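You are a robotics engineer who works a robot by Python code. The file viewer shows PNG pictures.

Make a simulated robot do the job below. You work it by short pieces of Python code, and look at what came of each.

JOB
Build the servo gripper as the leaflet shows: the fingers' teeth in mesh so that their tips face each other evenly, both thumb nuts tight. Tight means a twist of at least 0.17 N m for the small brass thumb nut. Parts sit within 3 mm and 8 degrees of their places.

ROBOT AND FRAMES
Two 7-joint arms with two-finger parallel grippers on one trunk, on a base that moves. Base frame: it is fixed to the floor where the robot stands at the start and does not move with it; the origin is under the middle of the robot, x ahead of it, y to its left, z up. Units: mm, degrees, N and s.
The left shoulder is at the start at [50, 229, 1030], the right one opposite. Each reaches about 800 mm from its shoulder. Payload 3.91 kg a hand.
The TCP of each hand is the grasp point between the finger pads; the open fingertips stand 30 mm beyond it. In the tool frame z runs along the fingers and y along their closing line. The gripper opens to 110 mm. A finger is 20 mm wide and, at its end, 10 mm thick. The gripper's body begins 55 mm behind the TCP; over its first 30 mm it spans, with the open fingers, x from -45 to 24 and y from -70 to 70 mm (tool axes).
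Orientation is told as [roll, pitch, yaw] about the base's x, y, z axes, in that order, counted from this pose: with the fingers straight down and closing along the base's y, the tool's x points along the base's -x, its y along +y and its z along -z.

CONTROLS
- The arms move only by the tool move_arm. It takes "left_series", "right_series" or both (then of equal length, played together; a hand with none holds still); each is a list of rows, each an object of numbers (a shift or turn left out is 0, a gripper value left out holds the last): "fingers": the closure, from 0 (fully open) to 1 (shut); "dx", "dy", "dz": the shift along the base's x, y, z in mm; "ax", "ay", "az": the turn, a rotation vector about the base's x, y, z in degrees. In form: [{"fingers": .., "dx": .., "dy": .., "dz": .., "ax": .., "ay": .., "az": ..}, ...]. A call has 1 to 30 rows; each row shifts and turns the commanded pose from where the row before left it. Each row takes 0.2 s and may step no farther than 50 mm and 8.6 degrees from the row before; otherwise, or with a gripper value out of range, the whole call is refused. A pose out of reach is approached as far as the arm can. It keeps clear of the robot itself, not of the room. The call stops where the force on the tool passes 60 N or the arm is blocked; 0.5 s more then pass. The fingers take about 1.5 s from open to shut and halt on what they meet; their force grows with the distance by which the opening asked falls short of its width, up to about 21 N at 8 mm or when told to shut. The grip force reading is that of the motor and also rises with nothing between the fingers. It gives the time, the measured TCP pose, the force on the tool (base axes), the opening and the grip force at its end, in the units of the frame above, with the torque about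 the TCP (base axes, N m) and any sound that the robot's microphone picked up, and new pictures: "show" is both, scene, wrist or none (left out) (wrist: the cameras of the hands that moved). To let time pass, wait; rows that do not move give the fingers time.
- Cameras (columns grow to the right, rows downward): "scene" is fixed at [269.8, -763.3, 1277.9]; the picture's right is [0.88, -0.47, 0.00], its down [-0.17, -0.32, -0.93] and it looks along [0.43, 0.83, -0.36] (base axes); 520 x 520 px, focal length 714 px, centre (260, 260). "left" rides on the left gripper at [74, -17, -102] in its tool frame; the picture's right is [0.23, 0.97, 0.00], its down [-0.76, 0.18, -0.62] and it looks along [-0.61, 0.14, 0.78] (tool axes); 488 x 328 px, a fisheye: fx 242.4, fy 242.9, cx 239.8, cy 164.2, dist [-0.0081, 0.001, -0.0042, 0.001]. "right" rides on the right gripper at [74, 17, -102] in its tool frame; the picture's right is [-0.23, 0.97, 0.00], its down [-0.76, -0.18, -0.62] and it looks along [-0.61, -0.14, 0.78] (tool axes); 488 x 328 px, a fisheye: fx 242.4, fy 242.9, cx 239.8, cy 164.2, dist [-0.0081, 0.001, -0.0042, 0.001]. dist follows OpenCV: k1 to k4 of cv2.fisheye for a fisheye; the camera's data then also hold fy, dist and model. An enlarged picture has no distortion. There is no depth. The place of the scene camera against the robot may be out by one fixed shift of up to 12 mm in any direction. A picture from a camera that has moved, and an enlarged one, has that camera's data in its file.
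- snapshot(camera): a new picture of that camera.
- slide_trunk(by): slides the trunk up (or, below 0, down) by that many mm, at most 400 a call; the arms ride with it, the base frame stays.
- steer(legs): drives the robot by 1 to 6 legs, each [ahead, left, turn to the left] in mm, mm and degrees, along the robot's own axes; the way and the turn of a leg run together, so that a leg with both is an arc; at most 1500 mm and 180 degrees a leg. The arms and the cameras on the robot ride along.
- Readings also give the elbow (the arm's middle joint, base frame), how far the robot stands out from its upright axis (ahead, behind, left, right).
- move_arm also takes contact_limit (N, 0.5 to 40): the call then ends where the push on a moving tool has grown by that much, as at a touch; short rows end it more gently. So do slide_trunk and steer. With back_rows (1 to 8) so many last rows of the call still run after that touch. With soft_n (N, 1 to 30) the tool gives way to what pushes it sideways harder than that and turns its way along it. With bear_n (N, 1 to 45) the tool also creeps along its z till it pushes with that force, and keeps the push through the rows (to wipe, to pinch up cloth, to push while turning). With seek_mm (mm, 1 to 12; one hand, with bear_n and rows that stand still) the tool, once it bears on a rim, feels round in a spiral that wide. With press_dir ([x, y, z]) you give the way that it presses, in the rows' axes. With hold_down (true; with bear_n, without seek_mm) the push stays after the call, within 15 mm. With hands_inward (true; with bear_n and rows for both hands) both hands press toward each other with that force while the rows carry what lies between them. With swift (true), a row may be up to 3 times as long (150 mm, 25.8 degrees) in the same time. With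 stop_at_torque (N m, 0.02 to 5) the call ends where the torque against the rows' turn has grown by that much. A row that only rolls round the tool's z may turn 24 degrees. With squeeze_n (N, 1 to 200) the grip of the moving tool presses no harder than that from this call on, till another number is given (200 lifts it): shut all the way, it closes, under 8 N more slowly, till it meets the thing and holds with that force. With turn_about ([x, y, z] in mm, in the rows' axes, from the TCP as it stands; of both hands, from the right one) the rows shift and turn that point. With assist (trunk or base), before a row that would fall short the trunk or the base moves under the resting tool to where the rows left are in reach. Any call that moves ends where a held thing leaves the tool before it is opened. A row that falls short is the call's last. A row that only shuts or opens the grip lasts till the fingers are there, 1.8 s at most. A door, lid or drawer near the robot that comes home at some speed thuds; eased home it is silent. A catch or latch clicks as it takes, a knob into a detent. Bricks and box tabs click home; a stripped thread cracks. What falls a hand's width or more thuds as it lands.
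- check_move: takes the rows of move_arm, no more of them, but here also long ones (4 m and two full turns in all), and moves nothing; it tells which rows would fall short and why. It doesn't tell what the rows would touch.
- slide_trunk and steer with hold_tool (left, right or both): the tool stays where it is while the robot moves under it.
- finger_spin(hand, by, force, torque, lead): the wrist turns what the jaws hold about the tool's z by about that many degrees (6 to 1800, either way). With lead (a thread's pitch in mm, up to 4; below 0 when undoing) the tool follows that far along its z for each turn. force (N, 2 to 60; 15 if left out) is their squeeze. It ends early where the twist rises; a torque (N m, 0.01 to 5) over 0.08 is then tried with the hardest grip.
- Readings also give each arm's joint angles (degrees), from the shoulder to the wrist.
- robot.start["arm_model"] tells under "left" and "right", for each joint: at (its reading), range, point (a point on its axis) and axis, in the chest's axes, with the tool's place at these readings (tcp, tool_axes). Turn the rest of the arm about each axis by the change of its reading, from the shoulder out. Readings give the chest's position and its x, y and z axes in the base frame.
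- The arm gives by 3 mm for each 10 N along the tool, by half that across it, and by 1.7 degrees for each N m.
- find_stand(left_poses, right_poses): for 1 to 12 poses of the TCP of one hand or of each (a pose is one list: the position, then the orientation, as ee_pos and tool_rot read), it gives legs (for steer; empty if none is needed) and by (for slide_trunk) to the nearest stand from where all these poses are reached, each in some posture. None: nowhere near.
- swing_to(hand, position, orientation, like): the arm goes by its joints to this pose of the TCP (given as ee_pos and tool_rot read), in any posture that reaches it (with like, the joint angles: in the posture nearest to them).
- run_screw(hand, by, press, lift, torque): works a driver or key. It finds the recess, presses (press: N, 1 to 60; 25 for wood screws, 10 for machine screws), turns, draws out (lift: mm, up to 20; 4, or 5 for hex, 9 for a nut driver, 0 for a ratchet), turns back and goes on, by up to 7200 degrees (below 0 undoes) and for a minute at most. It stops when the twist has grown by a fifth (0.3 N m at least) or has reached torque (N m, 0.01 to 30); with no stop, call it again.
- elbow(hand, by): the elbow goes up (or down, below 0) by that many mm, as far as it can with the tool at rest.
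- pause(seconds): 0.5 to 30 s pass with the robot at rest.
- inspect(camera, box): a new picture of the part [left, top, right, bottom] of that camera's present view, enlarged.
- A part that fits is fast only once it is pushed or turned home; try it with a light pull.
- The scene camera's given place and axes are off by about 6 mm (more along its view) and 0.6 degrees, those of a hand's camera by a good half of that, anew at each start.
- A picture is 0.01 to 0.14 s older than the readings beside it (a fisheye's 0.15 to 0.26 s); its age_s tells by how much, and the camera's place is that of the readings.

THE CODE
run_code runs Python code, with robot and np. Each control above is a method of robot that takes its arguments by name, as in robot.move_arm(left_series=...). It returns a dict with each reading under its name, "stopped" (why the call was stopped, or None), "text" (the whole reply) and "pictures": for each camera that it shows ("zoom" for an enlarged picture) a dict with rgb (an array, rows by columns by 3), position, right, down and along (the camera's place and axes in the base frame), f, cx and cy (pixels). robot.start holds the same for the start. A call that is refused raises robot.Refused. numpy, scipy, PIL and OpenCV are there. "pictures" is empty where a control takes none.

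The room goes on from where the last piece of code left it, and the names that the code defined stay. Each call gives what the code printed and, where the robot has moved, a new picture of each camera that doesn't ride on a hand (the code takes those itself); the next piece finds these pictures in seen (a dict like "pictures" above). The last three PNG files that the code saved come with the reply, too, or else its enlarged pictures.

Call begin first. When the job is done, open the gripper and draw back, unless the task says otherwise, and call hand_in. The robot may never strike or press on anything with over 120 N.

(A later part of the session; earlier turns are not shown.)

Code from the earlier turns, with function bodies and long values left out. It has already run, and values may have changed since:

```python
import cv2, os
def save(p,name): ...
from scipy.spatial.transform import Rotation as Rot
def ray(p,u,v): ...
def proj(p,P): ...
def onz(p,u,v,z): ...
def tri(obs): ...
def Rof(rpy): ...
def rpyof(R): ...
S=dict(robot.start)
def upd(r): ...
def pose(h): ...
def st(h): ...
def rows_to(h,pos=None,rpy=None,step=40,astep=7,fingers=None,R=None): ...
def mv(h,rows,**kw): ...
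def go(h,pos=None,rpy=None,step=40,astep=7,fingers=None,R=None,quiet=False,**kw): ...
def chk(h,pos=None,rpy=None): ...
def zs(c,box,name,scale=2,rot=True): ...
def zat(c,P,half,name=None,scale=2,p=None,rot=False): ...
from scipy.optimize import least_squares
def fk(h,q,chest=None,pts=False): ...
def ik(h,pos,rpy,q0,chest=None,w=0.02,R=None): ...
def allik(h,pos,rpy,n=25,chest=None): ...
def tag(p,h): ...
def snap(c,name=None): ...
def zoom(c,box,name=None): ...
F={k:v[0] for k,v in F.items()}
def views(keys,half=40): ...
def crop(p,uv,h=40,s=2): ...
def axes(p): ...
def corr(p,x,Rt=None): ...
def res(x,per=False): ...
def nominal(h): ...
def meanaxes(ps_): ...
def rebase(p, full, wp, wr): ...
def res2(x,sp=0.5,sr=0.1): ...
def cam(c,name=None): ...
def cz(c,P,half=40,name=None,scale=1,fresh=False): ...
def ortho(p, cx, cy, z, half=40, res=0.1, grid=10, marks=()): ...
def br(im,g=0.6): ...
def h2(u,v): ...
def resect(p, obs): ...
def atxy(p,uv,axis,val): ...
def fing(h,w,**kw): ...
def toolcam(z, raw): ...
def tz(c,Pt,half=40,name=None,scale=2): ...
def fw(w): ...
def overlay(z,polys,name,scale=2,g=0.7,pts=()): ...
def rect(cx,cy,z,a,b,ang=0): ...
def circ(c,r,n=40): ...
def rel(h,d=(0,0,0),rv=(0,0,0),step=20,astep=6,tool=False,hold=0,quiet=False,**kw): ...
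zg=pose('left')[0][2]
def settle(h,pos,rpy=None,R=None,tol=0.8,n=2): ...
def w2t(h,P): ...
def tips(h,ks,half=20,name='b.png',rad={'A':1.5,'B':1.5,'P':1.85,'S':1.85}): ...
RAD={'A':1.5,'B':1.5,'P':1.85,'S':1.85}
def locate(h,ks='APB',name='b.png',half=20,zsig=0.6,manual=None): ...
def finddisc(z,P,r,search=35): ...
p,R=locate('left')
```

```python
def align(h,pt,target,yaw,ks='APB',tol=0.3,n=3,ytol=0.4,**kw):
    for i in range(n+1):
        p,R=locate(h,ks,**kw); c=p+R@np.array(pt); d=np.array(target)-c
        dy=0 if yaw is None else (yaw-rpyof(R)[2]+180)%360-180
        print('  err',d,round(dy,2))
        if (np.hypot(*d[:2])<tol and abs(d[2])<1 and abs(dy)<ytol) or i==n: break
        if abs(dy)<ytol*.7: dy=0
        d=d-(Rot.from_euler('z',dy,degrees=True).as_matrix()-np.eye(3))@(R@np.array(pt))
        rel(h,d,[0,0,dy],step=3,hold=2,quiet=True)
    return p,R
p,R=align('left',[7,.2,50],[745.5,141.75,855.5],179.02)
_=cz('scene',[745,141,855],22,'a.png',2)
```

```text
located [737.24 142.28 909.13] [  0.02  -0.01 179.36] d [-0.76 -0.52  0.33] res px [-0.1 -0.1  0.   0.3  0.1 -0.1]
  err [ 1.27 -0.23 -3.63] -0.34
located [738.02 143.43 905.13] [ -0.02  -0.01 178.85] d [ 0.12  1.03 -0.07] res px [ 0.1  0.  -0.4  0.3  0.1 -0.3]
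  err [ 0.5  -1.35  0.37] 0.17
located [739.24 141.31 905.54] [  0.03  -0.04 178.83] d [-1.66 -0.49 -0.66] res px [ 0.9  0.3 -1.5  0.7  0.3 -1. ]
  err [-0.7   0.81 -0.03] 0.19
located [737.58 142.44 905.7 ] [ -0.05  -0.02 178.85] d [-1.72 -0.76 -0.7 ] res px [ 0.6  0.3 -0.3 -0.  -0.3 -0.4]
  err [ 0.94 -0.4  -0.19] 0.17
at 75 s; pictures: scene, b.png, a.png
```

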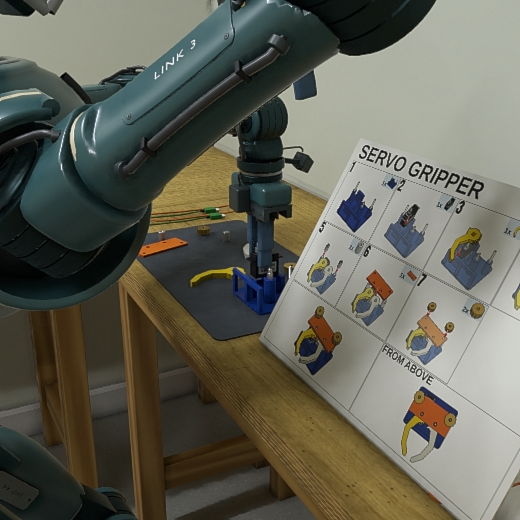

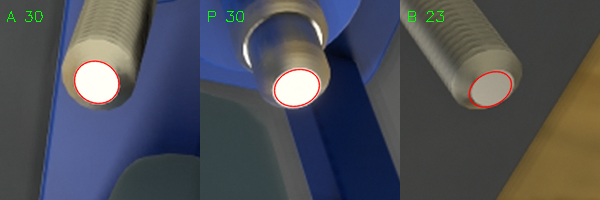

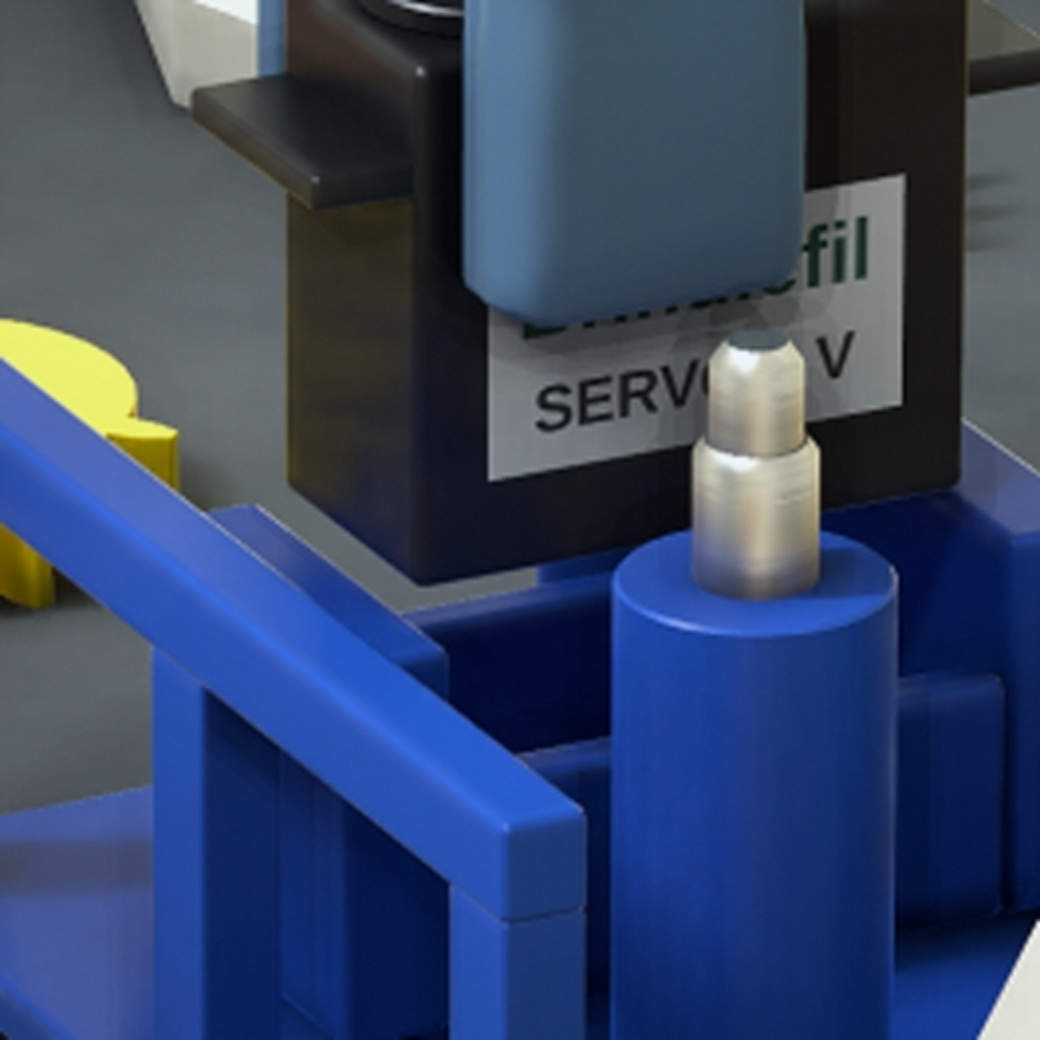

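```python
import io,contextlib
def qloc(h='left',ks='APB',**kw):
    with contextlib.redirect_stdout(io.StringIO()): return locate(h,ks,**kw)
p0_,_=qloc()
for d in [(0,0,0),(0,0,0),(0.3,0,0),(0.3,0,0),(0.3,0,0),(0,-0.3,0),(0,-0.3,0),(0,0,0),(0,0.3,0),(-0.3,0,0),(0,0,0.5),(0,0,-0.5)]:
    rel('left',d,hold=3,quiet=True); p,R=qloc(); print(d,p-p0_,p,S['left_ee_pos'],S['chest position']); p0_=p
```

```text
(0, 0, 0) [-0.07 -0.16 -0.15] [737.51 142.27 905.55] [739.3, 143.1, 906.3] [319.9, 50.2, 1103.1]
(0, 0, 0) [0.03 0.   0.05] [737.54 142.27 905.6 ] [739.3, 143.1, 906.4] [319.9, 50.2, 1103.1]
(0.3, 0, 0) [ 0.01  0.05 -0.01] [737.55 142.33 905.59] [739.3, 143.1, 906.4] [319.9, 50.2, 1103.1]
(0.3, 0, 0) [-0.03 -0.03 -0.03] [737.53 142.3  905.56] [739.3, 143.1, 906.3] [319.9, 50.2, 1103.1]
(0.3, 0, 0) [ 0.81 -0.53  0.7 ] [738.34 141.77 906.26] [738.7, 142.2, 906.0] [319.9, 50.2, 1103.1]
(0, -0.3, 0) [ 0.97 -0.37 -1.  ] [739.31 141.4  905.25] [739.4, 141.9, 905.7] [319.9, 50.2, 1103.1]
(0, -0.3, 0) [-0.33  0.28  0.5 ] [738.99 141.68 905.75] [739.5, 142.0, 905.9] [319.9, 50.2, 1103.1]
(0, 0, 0) [-0.03 -0.02 -0.04] [738.96 141.66 905.71] [739.5, 142.0, 905.9] [319.9, 50.2, 1103.1]
(0, 0.3, 0) [-0.   -0.02  0.  ] [738.95 141.64 905.72] [739.5, 142.0, 905.9] [319.9, 50.2, 1103.1]
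(-0.3, 0, 0) [0.01 0.02 0.01] [738.96 141.65 905.73] [739.5, 142.0, 905.9] [319.9, 50.2, 1103.1]
(0, 0, 0.5) [ 0. -0.  0.] [738.97 141.65 905.73] [739.5, 142.0, 905.9] [319.9, 50.2, 1103.1]
(0, 0, -0.5) [-0.    0.   -0.01] [738.96 141.65 905.72] [739.5, 142.0, 905.9] [319.9, 50.2, 1103.1]
at 85 s; pictures: scene, b.png
```

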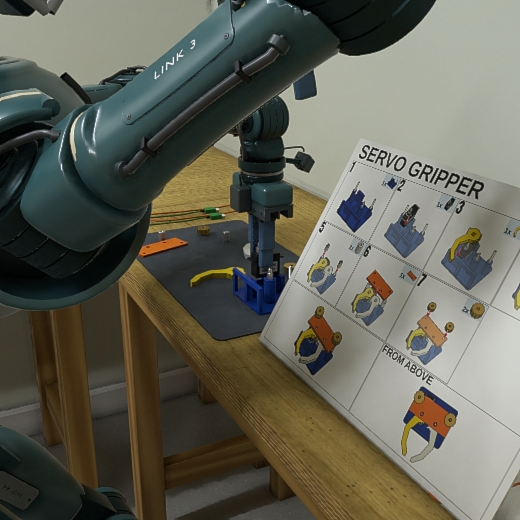

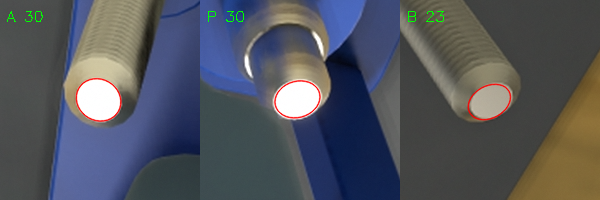

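```python
rel('left',[-0.2,0.3,-9],step=1,contact_limit=3)
p,R=qloc(); print(p,rpyof(R),p+R@np.array([7,.2,50]))
_=cz('scene',[745,141,855],22,'a.png',2)
```

```text
left t 87.4 pos [739.4, 142.4, 902.6] rot [0.0, 0.0, 178.8] F [-0.1, -1.2, -0.6] T [-0.01, 0.0, 0.0] w 19.2 gf 16.3 stop stopped in row 8 (left hand): the force on the tool changed by as much as was asked; the commanded pose now lies on the row's line, as far along as the tool got
[738.25 141.48 901.18] [ -0.1   -0.03 178.98] [745.22 141.23 851.18]
at 87 s; pictures: scene, b.png, a.png
```

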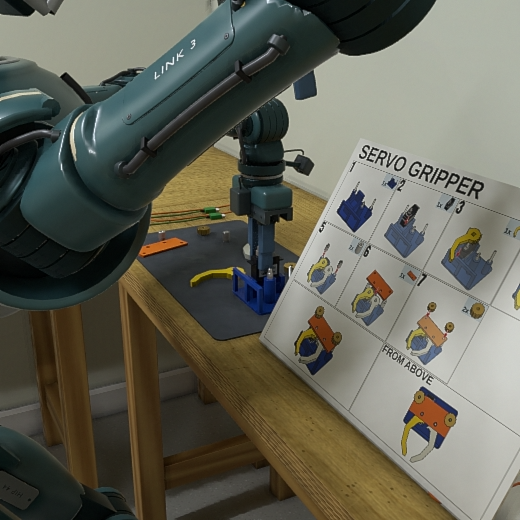

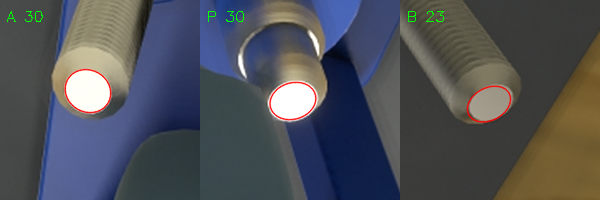

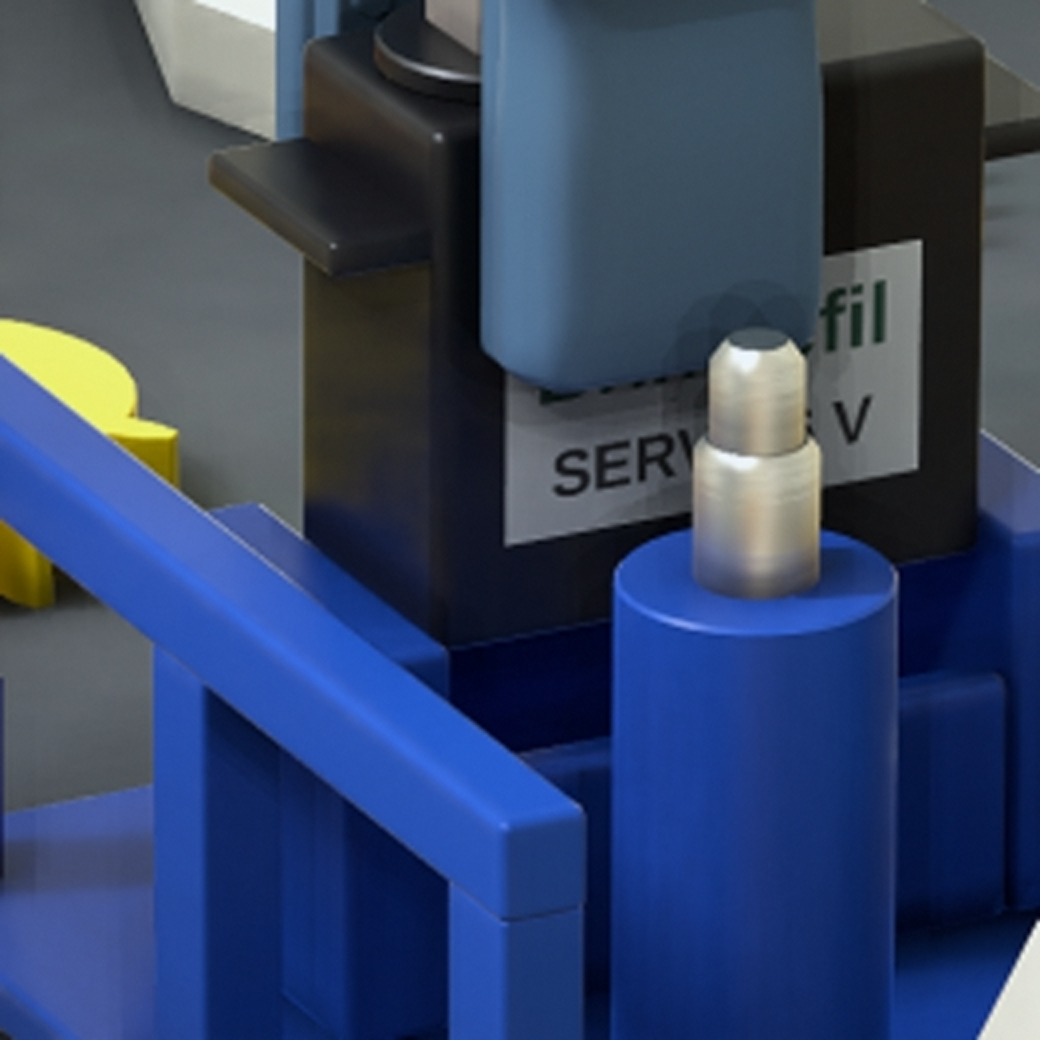

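```python
rel('left',[0.3,0.3,-7],step=1,contact_limit=4)
p,R=qloc(); print(p,rpyof(R),p+R@np.array([7,.2,50]))
_=cz('scene',[745,141,855],22,'a.png',2)
zt1=tz('left',[7,0,12],55)
_=overlay(zt1,[rect(7.1,0.3,zg-857.4,40,20)],'c.png',pts=[[-2.9,0.3,zg-876.4]])
```

```text
left t 89.2 pos [739.4, 141.2, 894.5] rot [0.1, 0.0, 178.8] F [0.8, 0.5, -0.3] T [-0.04, -0.02, -0.01] w 19.2 gf 16.0 stop None
[738.21 141.15 894.92] [  0.05  -0.02 179.27] [745.18 140.82 844.92]
at 89 s; pictures: scene, b.png, a.png, c.png
```

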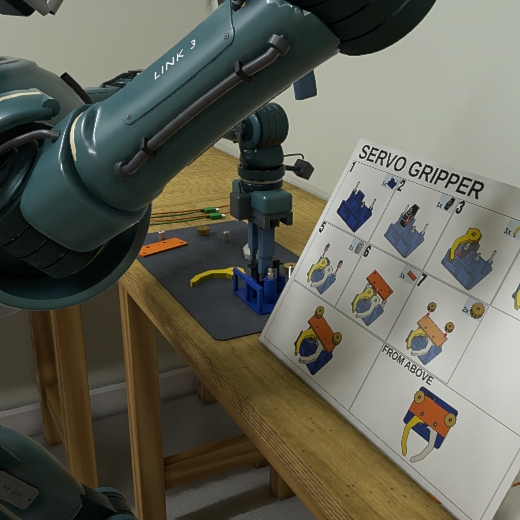

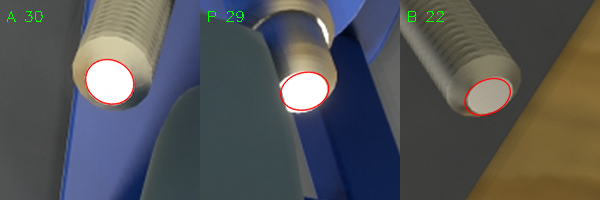

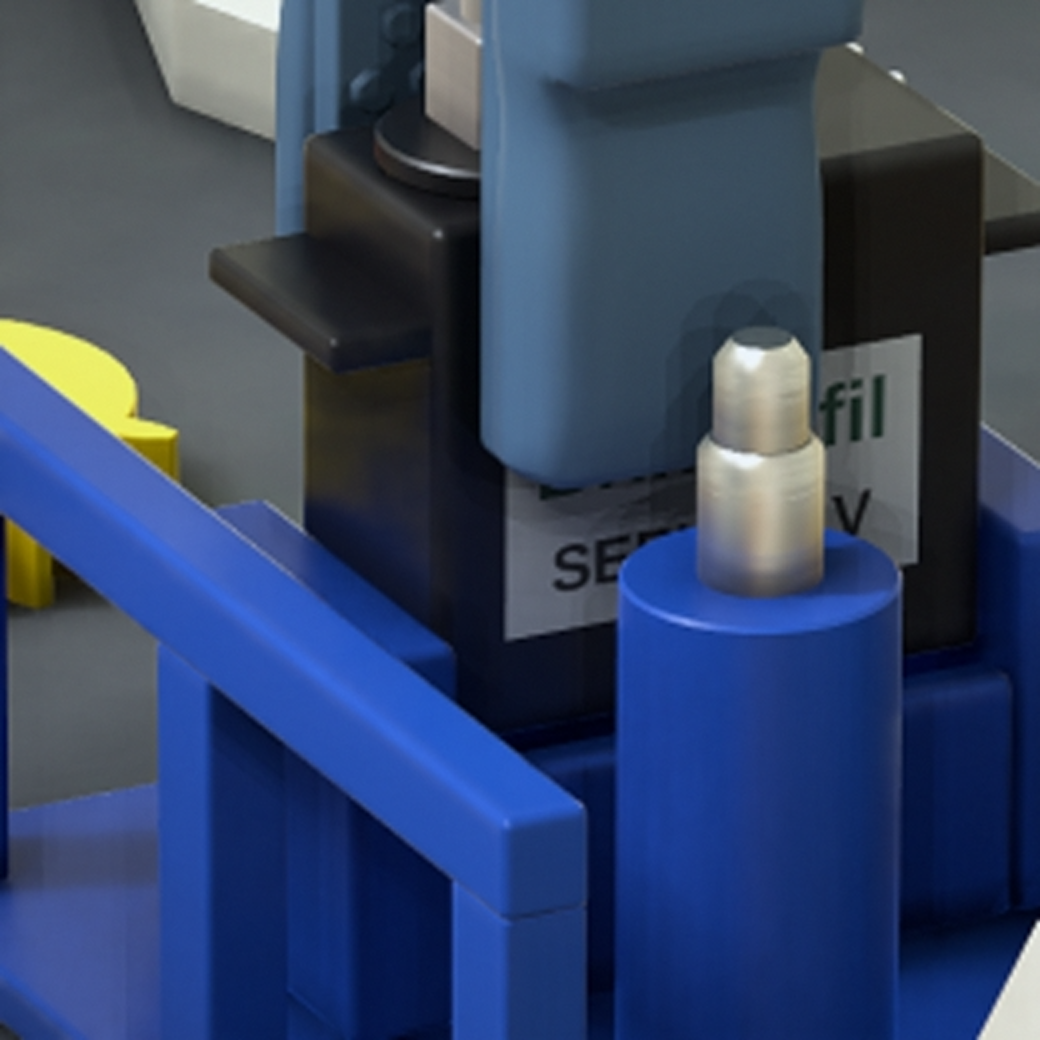

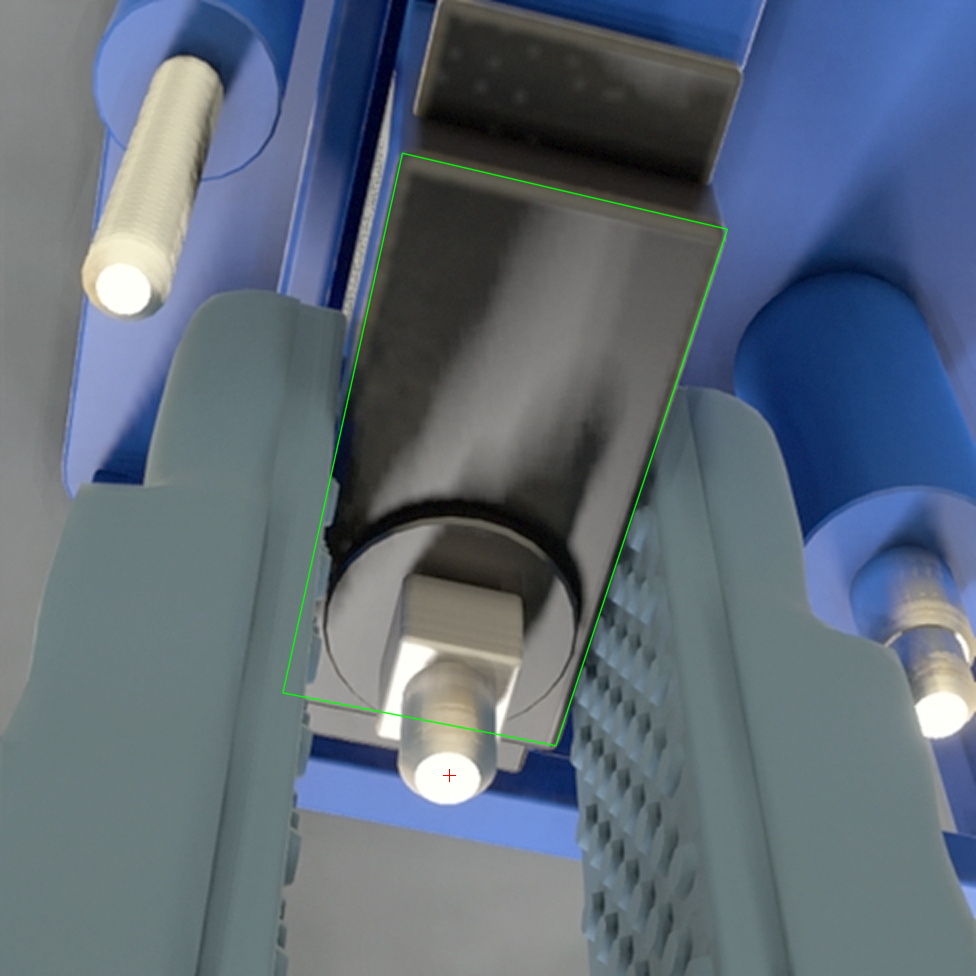

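```python
rel('left',[0,0.8,-2],step=1,hold=2)
p,R=qloc(ks='AB'); c=p+R@np.array([7,.2,50]); print(p,rpyof(R),c)
if abs(c[1]-141.75)<0.6:
    rel('left',[0,0,-19],step=1,contact_limit=5)
    p,R=qloc(ks='AB'); print(p,rpyof(R),p+R@np.array([7,.2,50]))
_=cz('scene',[745,141,855],22,'a.png',2)
```

```text
left t 90.3 pos [740.3, 142.7, 892.4] rot [0.1, 0.0, 178.8] F [-0.1, -0.4, -0.2] T [-0.06, -0.01, -0.05] w 19.2 gf 16.0 stop None
[738.05 142.3  891.44] [  0.    -0.02 179.24] [745.03 142.   841.44]
left t 94.7 pos [740.0, 142.8, 877.5] rot [0.0, 0.0, 178.8] F [0.8, -0.1, 0.5] T [0.0, -0.06, -0.02] w 19.2 gf 16.2 stop stopped in row 19 (left hand): the force on the tool changed by as much as was asked; the commanded pose now lies on the row's line, as far along as the tool got
[738.12 142.17 876.52] [ -0.1   -0.02 179.18] [745.1  141.96 826.52]
at 95 s; pictures: scene, b.png, a.png
```

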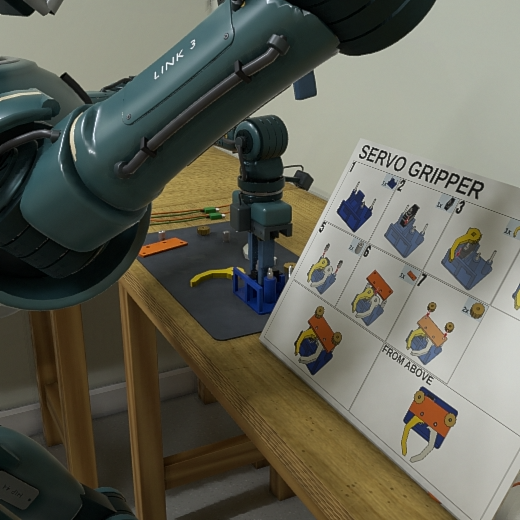

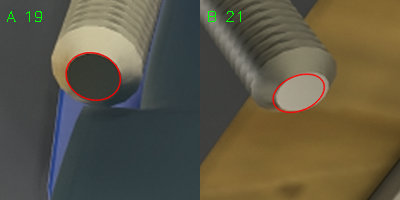

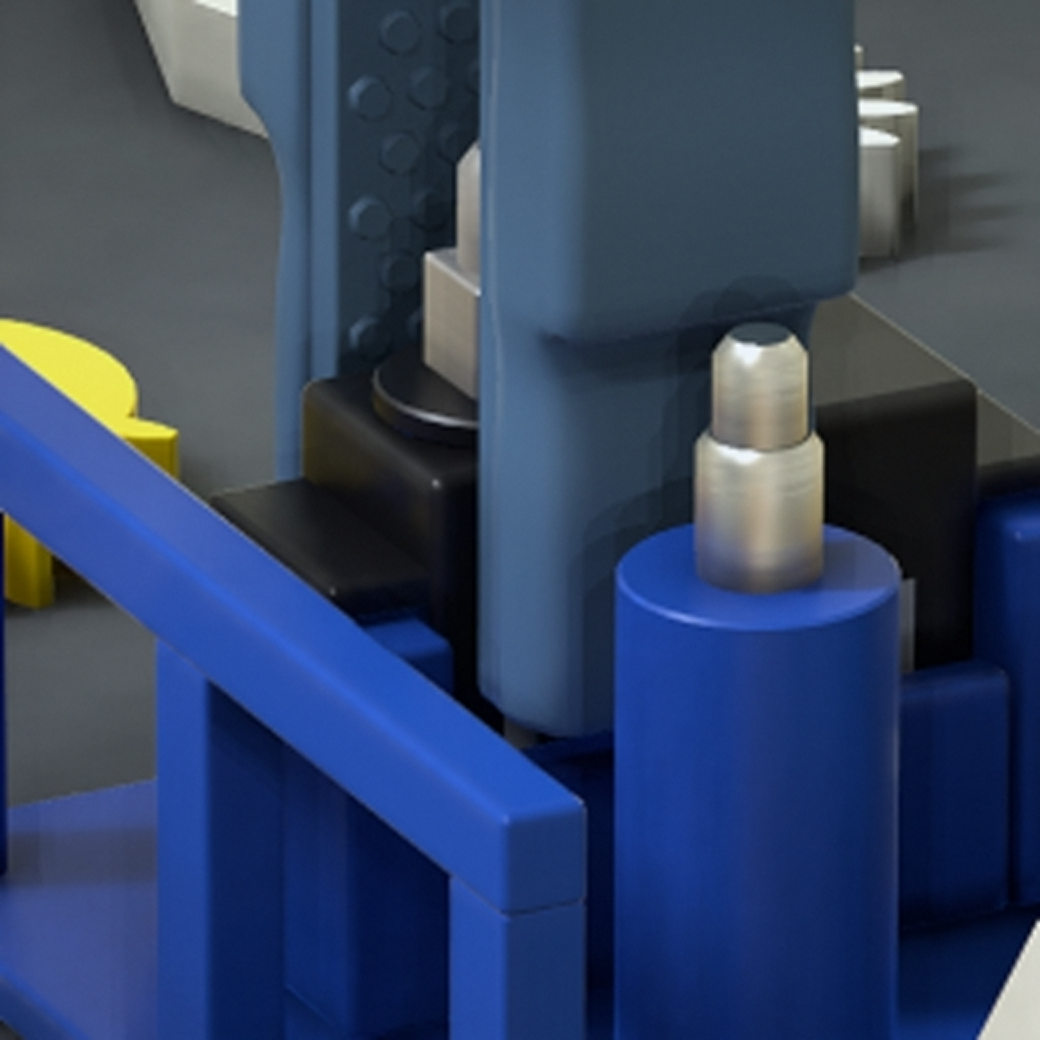

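```python
r=mv('left',[{'dx':0.}]*6,bear_n=8); print(r['text'][:900])
r=mv('left',[{'fingers':fw(26)}]); st('left')
rel('left',[0,0,20],step=4,contact_limit=5); rel('left',[0,0,30],step=10,hold=2)
mv('left',[{'fingers':fw(70)}])
p,R=qloc(ks='APB'); print(p,rpyof(R),S['left_ee_pos'],S['left_tool_rot'])
def wcam(z,p,R):
    q=dict(z); q['position']=p+R@z['position']
    for a in('right','down','along'): q[a]=R@z[a]
    return q
Sx=np.array([735.3,141.95,880.4])
z=wcam(tz('left',(Sx-p)@R,20),p,R)
uv,sc,el=finddisc(z,Sx,1.85); print(onz(z,*uv,880.42),sc)
save(z,'c.png')
_=cz('scene',[745,141,855],22,'a.png',2)
```

```text
clock: 96.1
left_ee_pos: [740.0, 142.6, 877.4]
left_tool_rot: [-0.1, 0.2, 178.9]
left_contact_force: [-1.2, 1.5, 6.3]
left_mean force: [-0.82, 0.69, 6.5]
left_ft_torque: [0.06, 0.0, 0.05]
left_grip_width: 19.2
left_grip_force: 16.1
left_joint angles: [84.5, 32.3, -90.0, 107.3, -95.5, 88.6, 74.0]
left_elbow: [642.8, 427.7, 1078.4]
right_ee_pos: [621.4, -99.6, 1200.7]
right_tool_rot: [-0.5, -10.3, 0.0]
right_contact_force: [-0.5, -0.4, 0.0]
right_mean force: [0.14, -0.07, -0.14]
right_ft_torque: [0.03, 0.02, 0.02]
right_grip_width: 110.2
right_grip_force: 0.0
right_joint angles: [139.0, 42.8, -85.6, 113.8, -50.6, 105.3, -102.6]
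right_elbow: [526.0, -373.7, 1287.0]
left joints allow a turn about the tool's z of: [240.0, -100.0]
trunk travel left (down, up): [-323.0, 180.0]
robot x, y, heading: [319.6, 48.1, 0.0]
stands out: [519.0, 295.0, 433.0, 485.0]
chest position: [319.4, 50.2, 1103.1]

left t 97.1 pos [740.0, 142.7, 877.5] rot [-0.2, 0.0, 178.7] F [0.1, 0.8, 0.2] T [0.02, 0.01, 0.01] w 26.2 gf 0.1 stop None
left t 98.5 pos [740.8, 142.3, 893.3] rot [-0.2, 0.0, 178.7] F [-0.4, 0.0, -0.2] T [0.03, 0.01, 0.0] w 26.2 gf 0.0 stop None
left t 99.6 pos [740.3, 142.4, 922.6] rot [-0.1, 0.0, 178.7] F [-0.2, 0.4, 0.0] T [0.0, 0.0, -0.05] w 26.2 gf 0.0 stop None
[739.1  141.51 923.04] [ -0.18  -0.01 179.09] [740.3, 142.4, 922.5] [-0.2, 0.0, 178.7]
[735.47 142.   880.42] 29.651546931325655
at 101 s; pictures: scene, b.png, c.png, a.png
```

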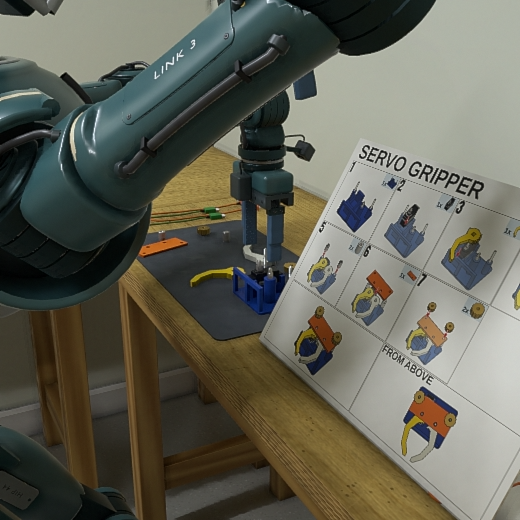

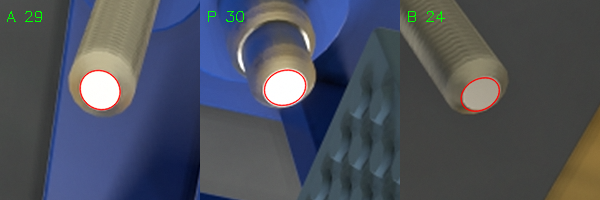

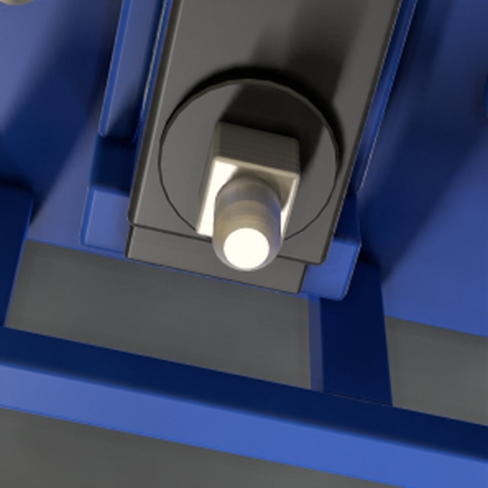

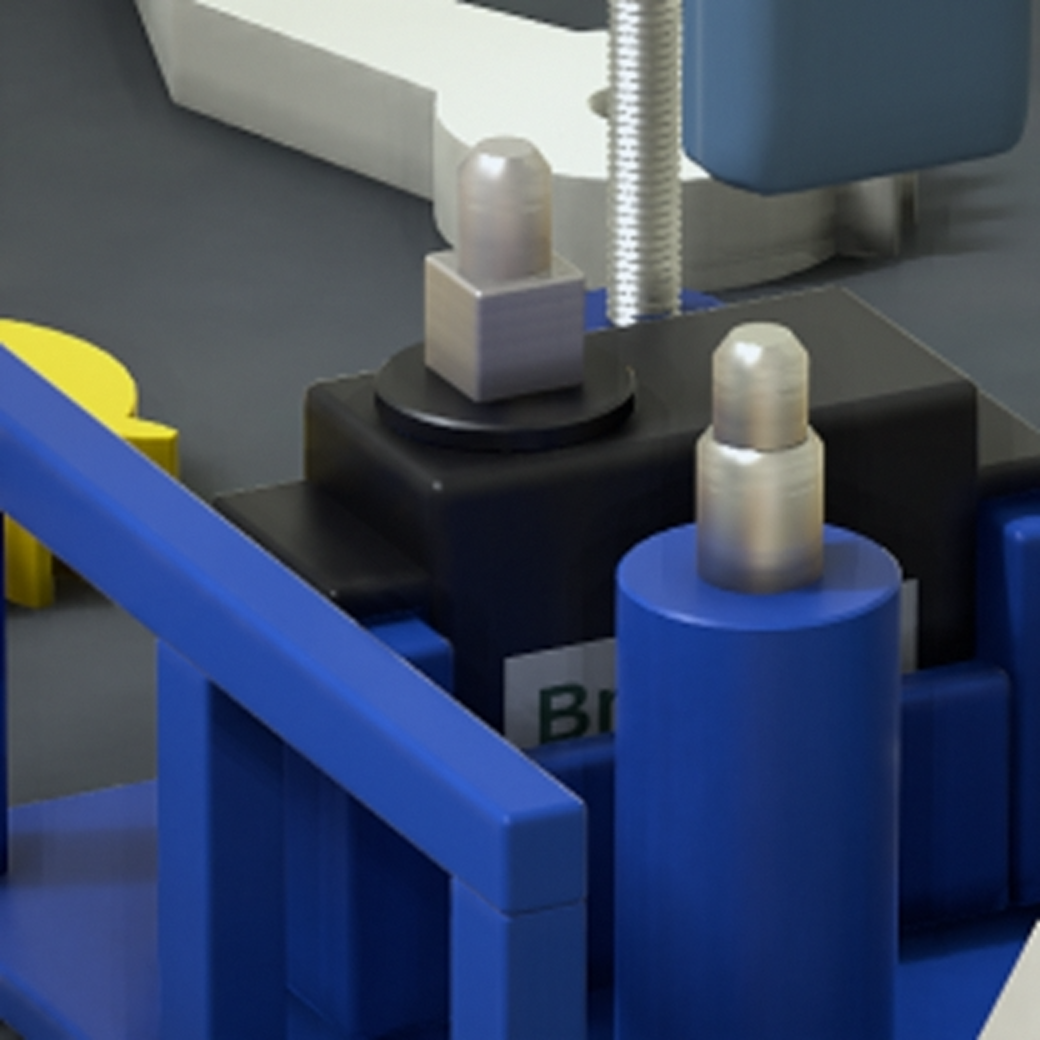

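```python
F['S']=np.array([735.47,142.0,880.42])
o1=ortho(z,735.47,142,871.4,half=8,res=0.02,grid=2); save(o1,'a.png')
zS=z; pS,RS=p,R
go('left',[700,225,950],[0,0,180]); 
go('left',[670,222,930],[0,0,180],fingers=0); upd(robot.pause(seconds=.5))
zy=cz('left',[705,240,830.6],62)
save(ortho(zy,705,240,830.6,half=55,res=0.1),'b.png')
print(zy['position'])
```

```text
left t 101.7 pos [699.1, 224.1, 952.8] rot [0.3, 0.4, -179.9] F [-0.2, 1.2, -0.1] T [0.03, 0.0, 0.01] w 70.1 gf 0.0 stop None
left t 102.4 pos [671.5, 221.9, 927.3] rot [-0.4, -0.3, -179.9] F [0.1, 0.0, -0.4] T [0.01, -0.01, -0.02] w 110.0 gf 0.0 stop None
[ 743.08  237.85 1028.7 ]
at 103 s; pictures: scene, a.png, b.png
```

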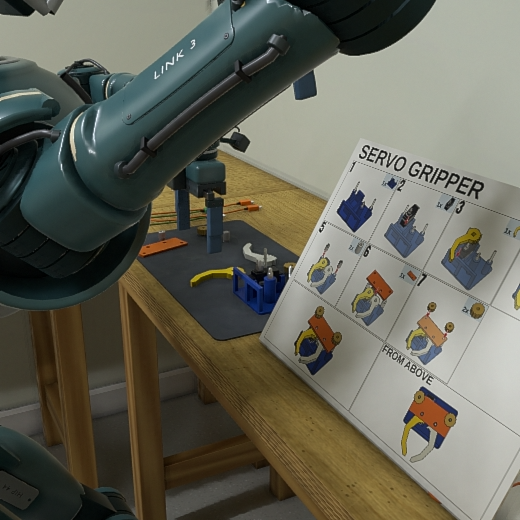

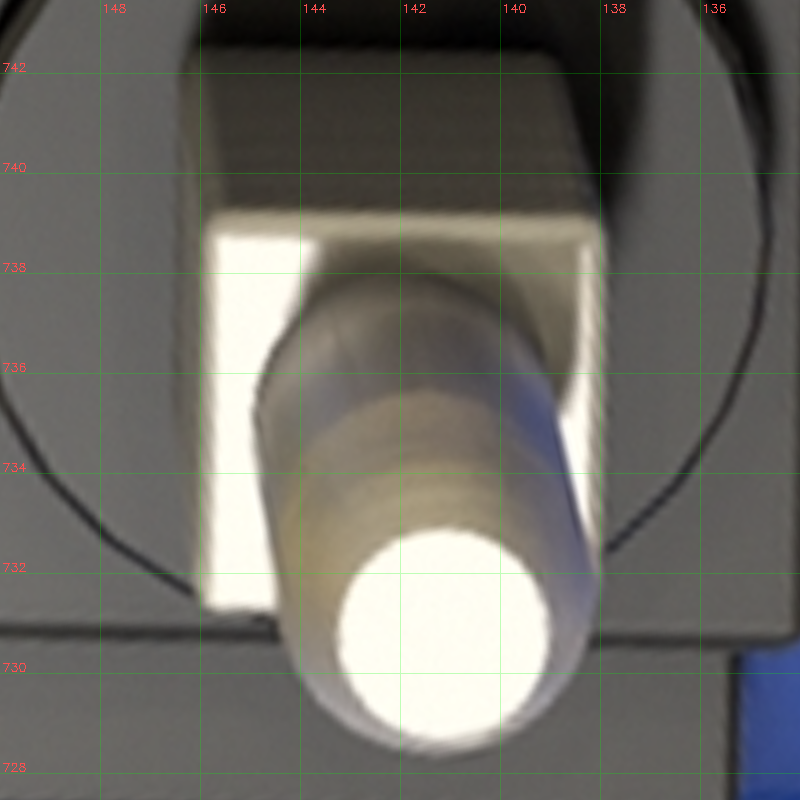

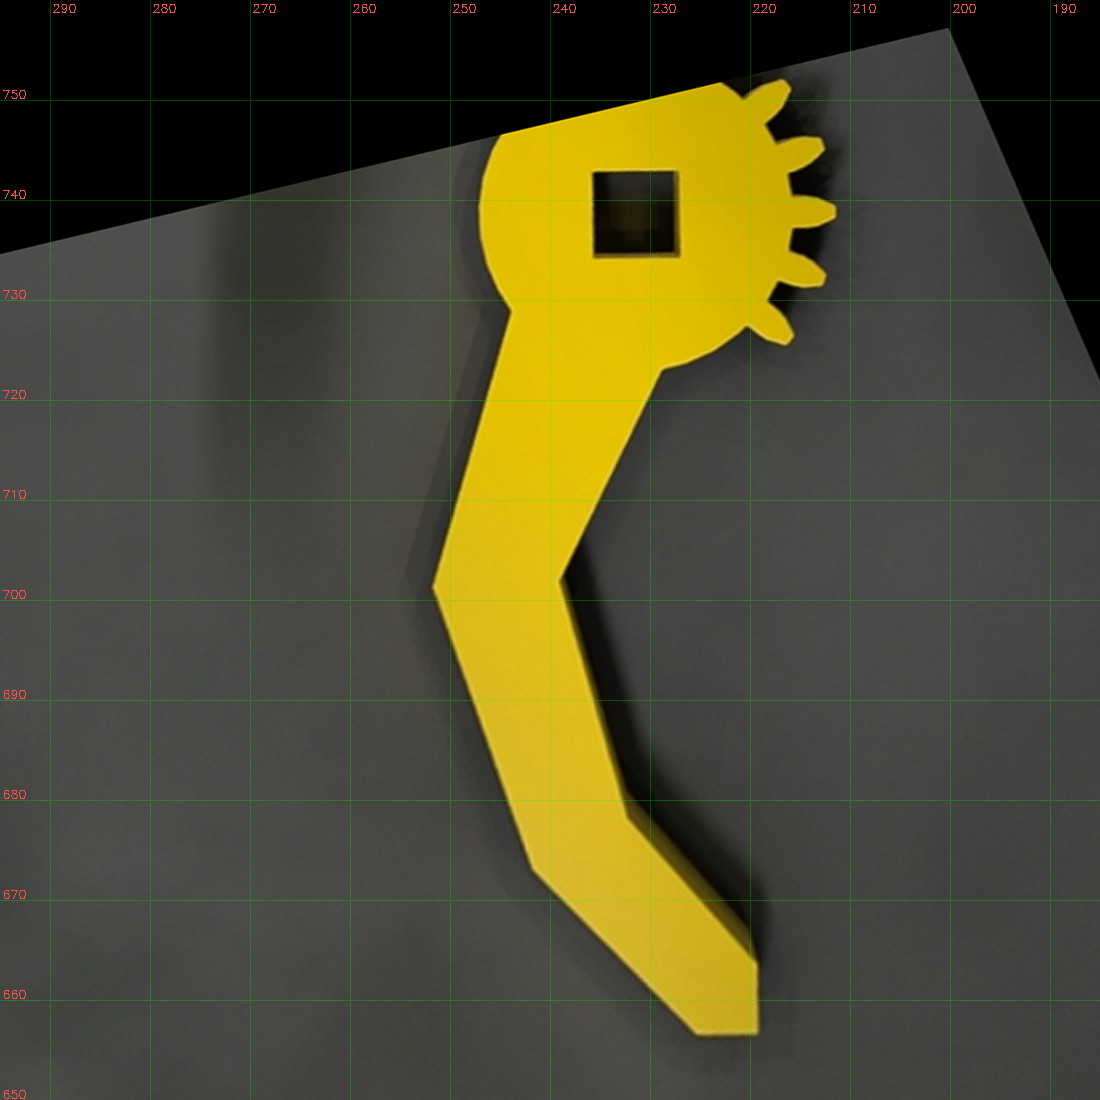

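```python
YO=np.array([(728.8,243.9),(701.3,251.8),(673.0,241.8),(656.5,225.4),(656.5,219.3),(663.6,219.3),(678.2,232.3),(702,239.2),(723,228.7)])-np.array([738.6,231.4])
go('left',[688.5,241.8,880],[0,0,197.85],fingers=fw(34),step=20)
upd(robot.pause(seconds=.5)); st('left')
def tortho(z,cx,cy,zz,half=40,res=.1,grid=10,marks=()):
    # ortho in the tool frame, drawn as seen from above: up=+x, right=+y(tool)
    q=dict(z); M=np.diag([1.,-1,-1]); q['position']=M@z['position']
    for a in('right','down','along'): q[a]=M@z[a]
    return ortho(q,cx,-cy,-zz,half,res,grid,[(m[0],-m[1]) for m in marks])
zc=pose('left')[0][2]
zt=tz('left',[20,10,zc-830.6],75)
save(tortho(zt,15,10,zc-830.6,50,.1),'a.png')
```

```text
left t 104.0 pos [686.6, 242.9, 880.0] rot [0.1, -0.1, -161.9] F [-0.4, -1.1, 0.6] T [0.02, 0.02, 0.0] w 78.1 gf 0.0 stop None
left t 104.5 pos [686.6, 242.2, 881.5] rot [0.1, 0.0, -161.8] F [-0.4, 0.1, 0.2] T [-0.01, 0.02, -0.02] w 55.6 gf 0.2 stop None
at 104 s; pictures: scene, a.png
```

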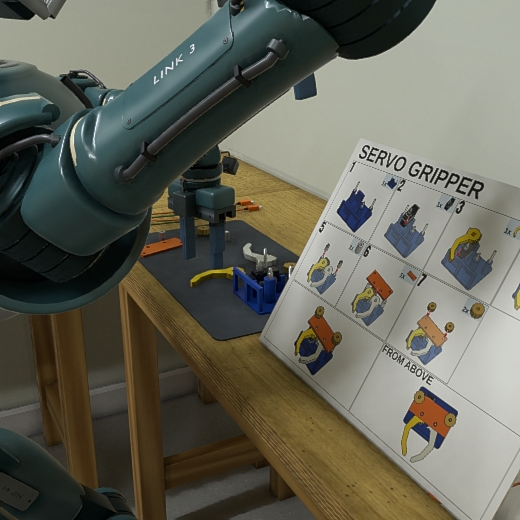

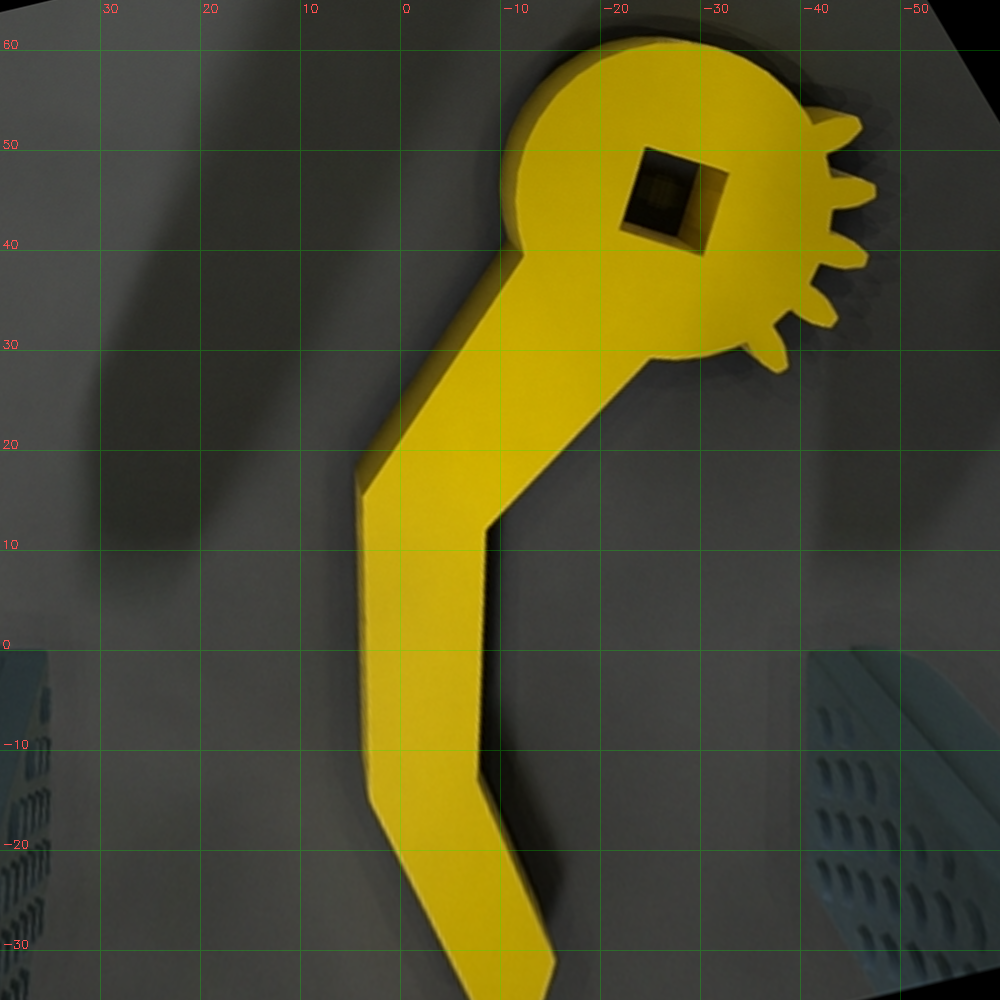

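```python
mv('left',[{'fingers':fw(30)}])
rel('left',[-0.8,2.1,18],tool=True,step=6,hold=1)
zc=pose('left')[0][2]
rel('left',[0,0,854.5-zc],step=1.5,contact_limit=3,hold=2)
zc=pose('left')[0][2]
zt=tz('left',[22,10,zc-830.6],80)
save(tortho(zt,15,10,zc-830.6,50,.1),'a.png')
```

```text
left t 106.3 pos [686.7, 241.7, 862.6] rot [0.1, -0.1, -162.3] F [0.3, -0.6, 0.6] T [0.02, 0.01, 0.0] w 30.4 gf 0.0 stop None
left t 108.1 pos [687.9, 241.0, 854.1] rot [0.1, 0.0, -162.3] F [0.2, -0.7, -0.4] T [-0.03, -0.01, 0.01] w 30.4 gf 0.1 stop None
at 108 s; pictures: scene, a.png
```

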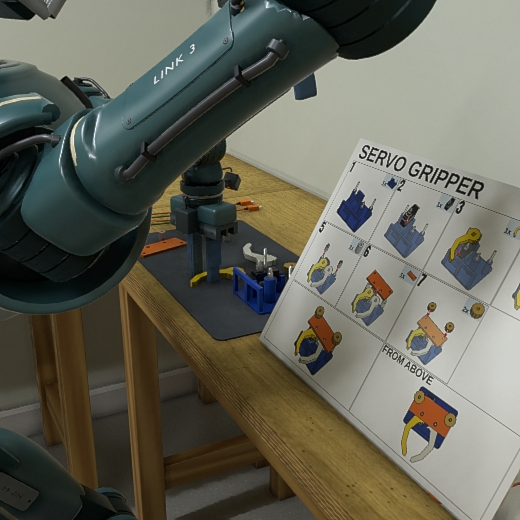

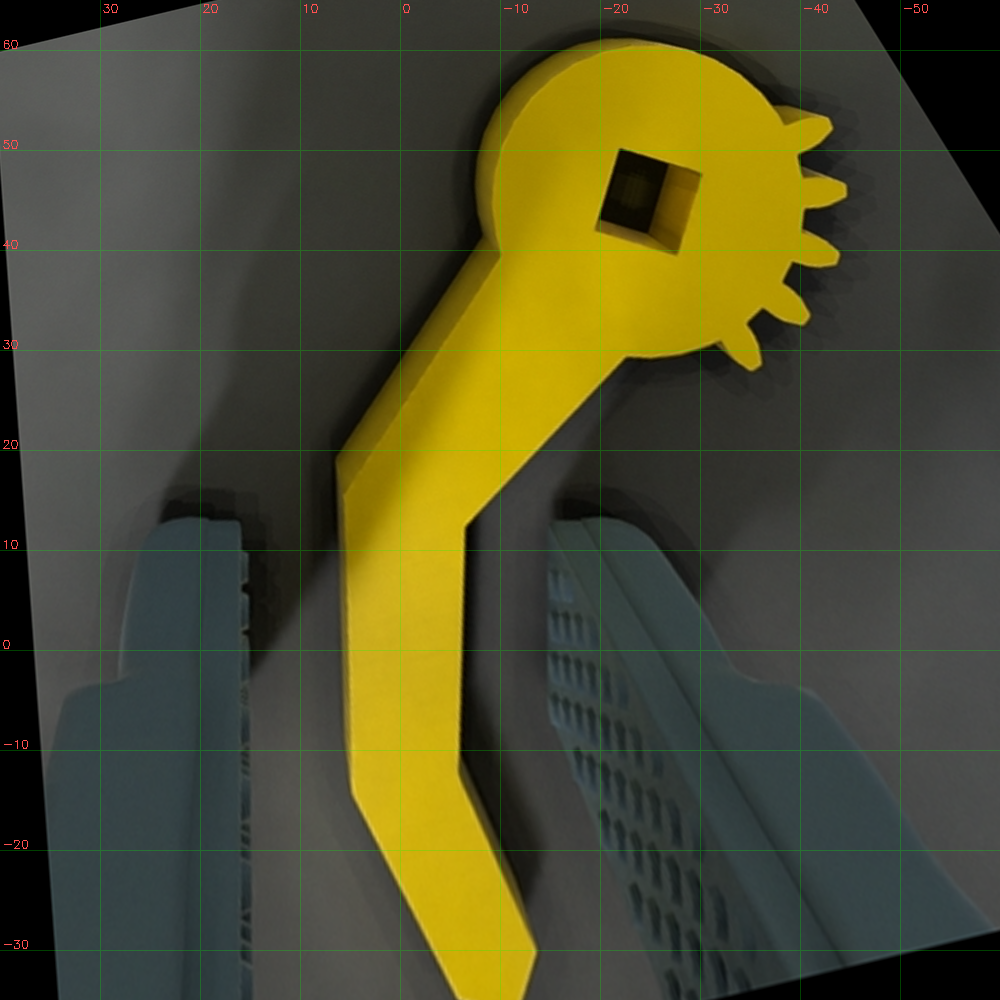

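```python
r=mv('left',[{'fingers':1.0}],squeeze_n=200); st('left')
upd(robot.pause(seconds=.5)); st('left'); zg=pose('left')[0][2]
zt0=tz('left',[22,10,zg-830.6],80)
rel('left',[0,0,15],step=5); rel('left',[0,0,55],hold=3)
zt1=tz('left',[22,10,zg-830.6],80)
save(np.hstack([tortho(z_,20,15,zg-830.6,45,.125) for z_ in(zt0,zt1)]),'a.png')
zh=tz('left',[44.8,24.8,zg-830.6],25)
save(tortho(zh,44.8,24.8,zg-830.6,10,.025,grid=2),'b.png')
_=cz('scene',pose('left')[0]+[10,-5,-28],40,'c.png',2)
```

```text
left t 108.9 pos [687.9, 240.9, 854.0] rot [0.1, 0.0, -162.3] F [0.6, -0.5, 0.6] T [-0.01, 0.0, 0.01] w 10.8 gf 20.6 stop None
left t 109.4 pos [687.9, 240.9, 854.0] rot [0.1, 0.0, -162.3] F [-0.5, 0.5, 0.0] T [0.0, 0.02, -0.05] w 10.7 gf 21.4 stop None
left t 110.4 pos [687.0, 239.2, 870.4] rot [0.1, 0.0, -162.3] F [0.0, -0.9, -0.3] T [-0.05, 0.02, 0.02] w 10.7 gf 20.7 stop None
left t 111.6 pos [686.7, 239.9, 924.9] rot [0.1, 0.0, -162.3] F [-0.1, -0.2, -0.4] T [0.0, -0.01, 0.02] w 10.7 gf 20.7 stop None
at 112 s; pictures: scene, a.png, b.png, c.png
```

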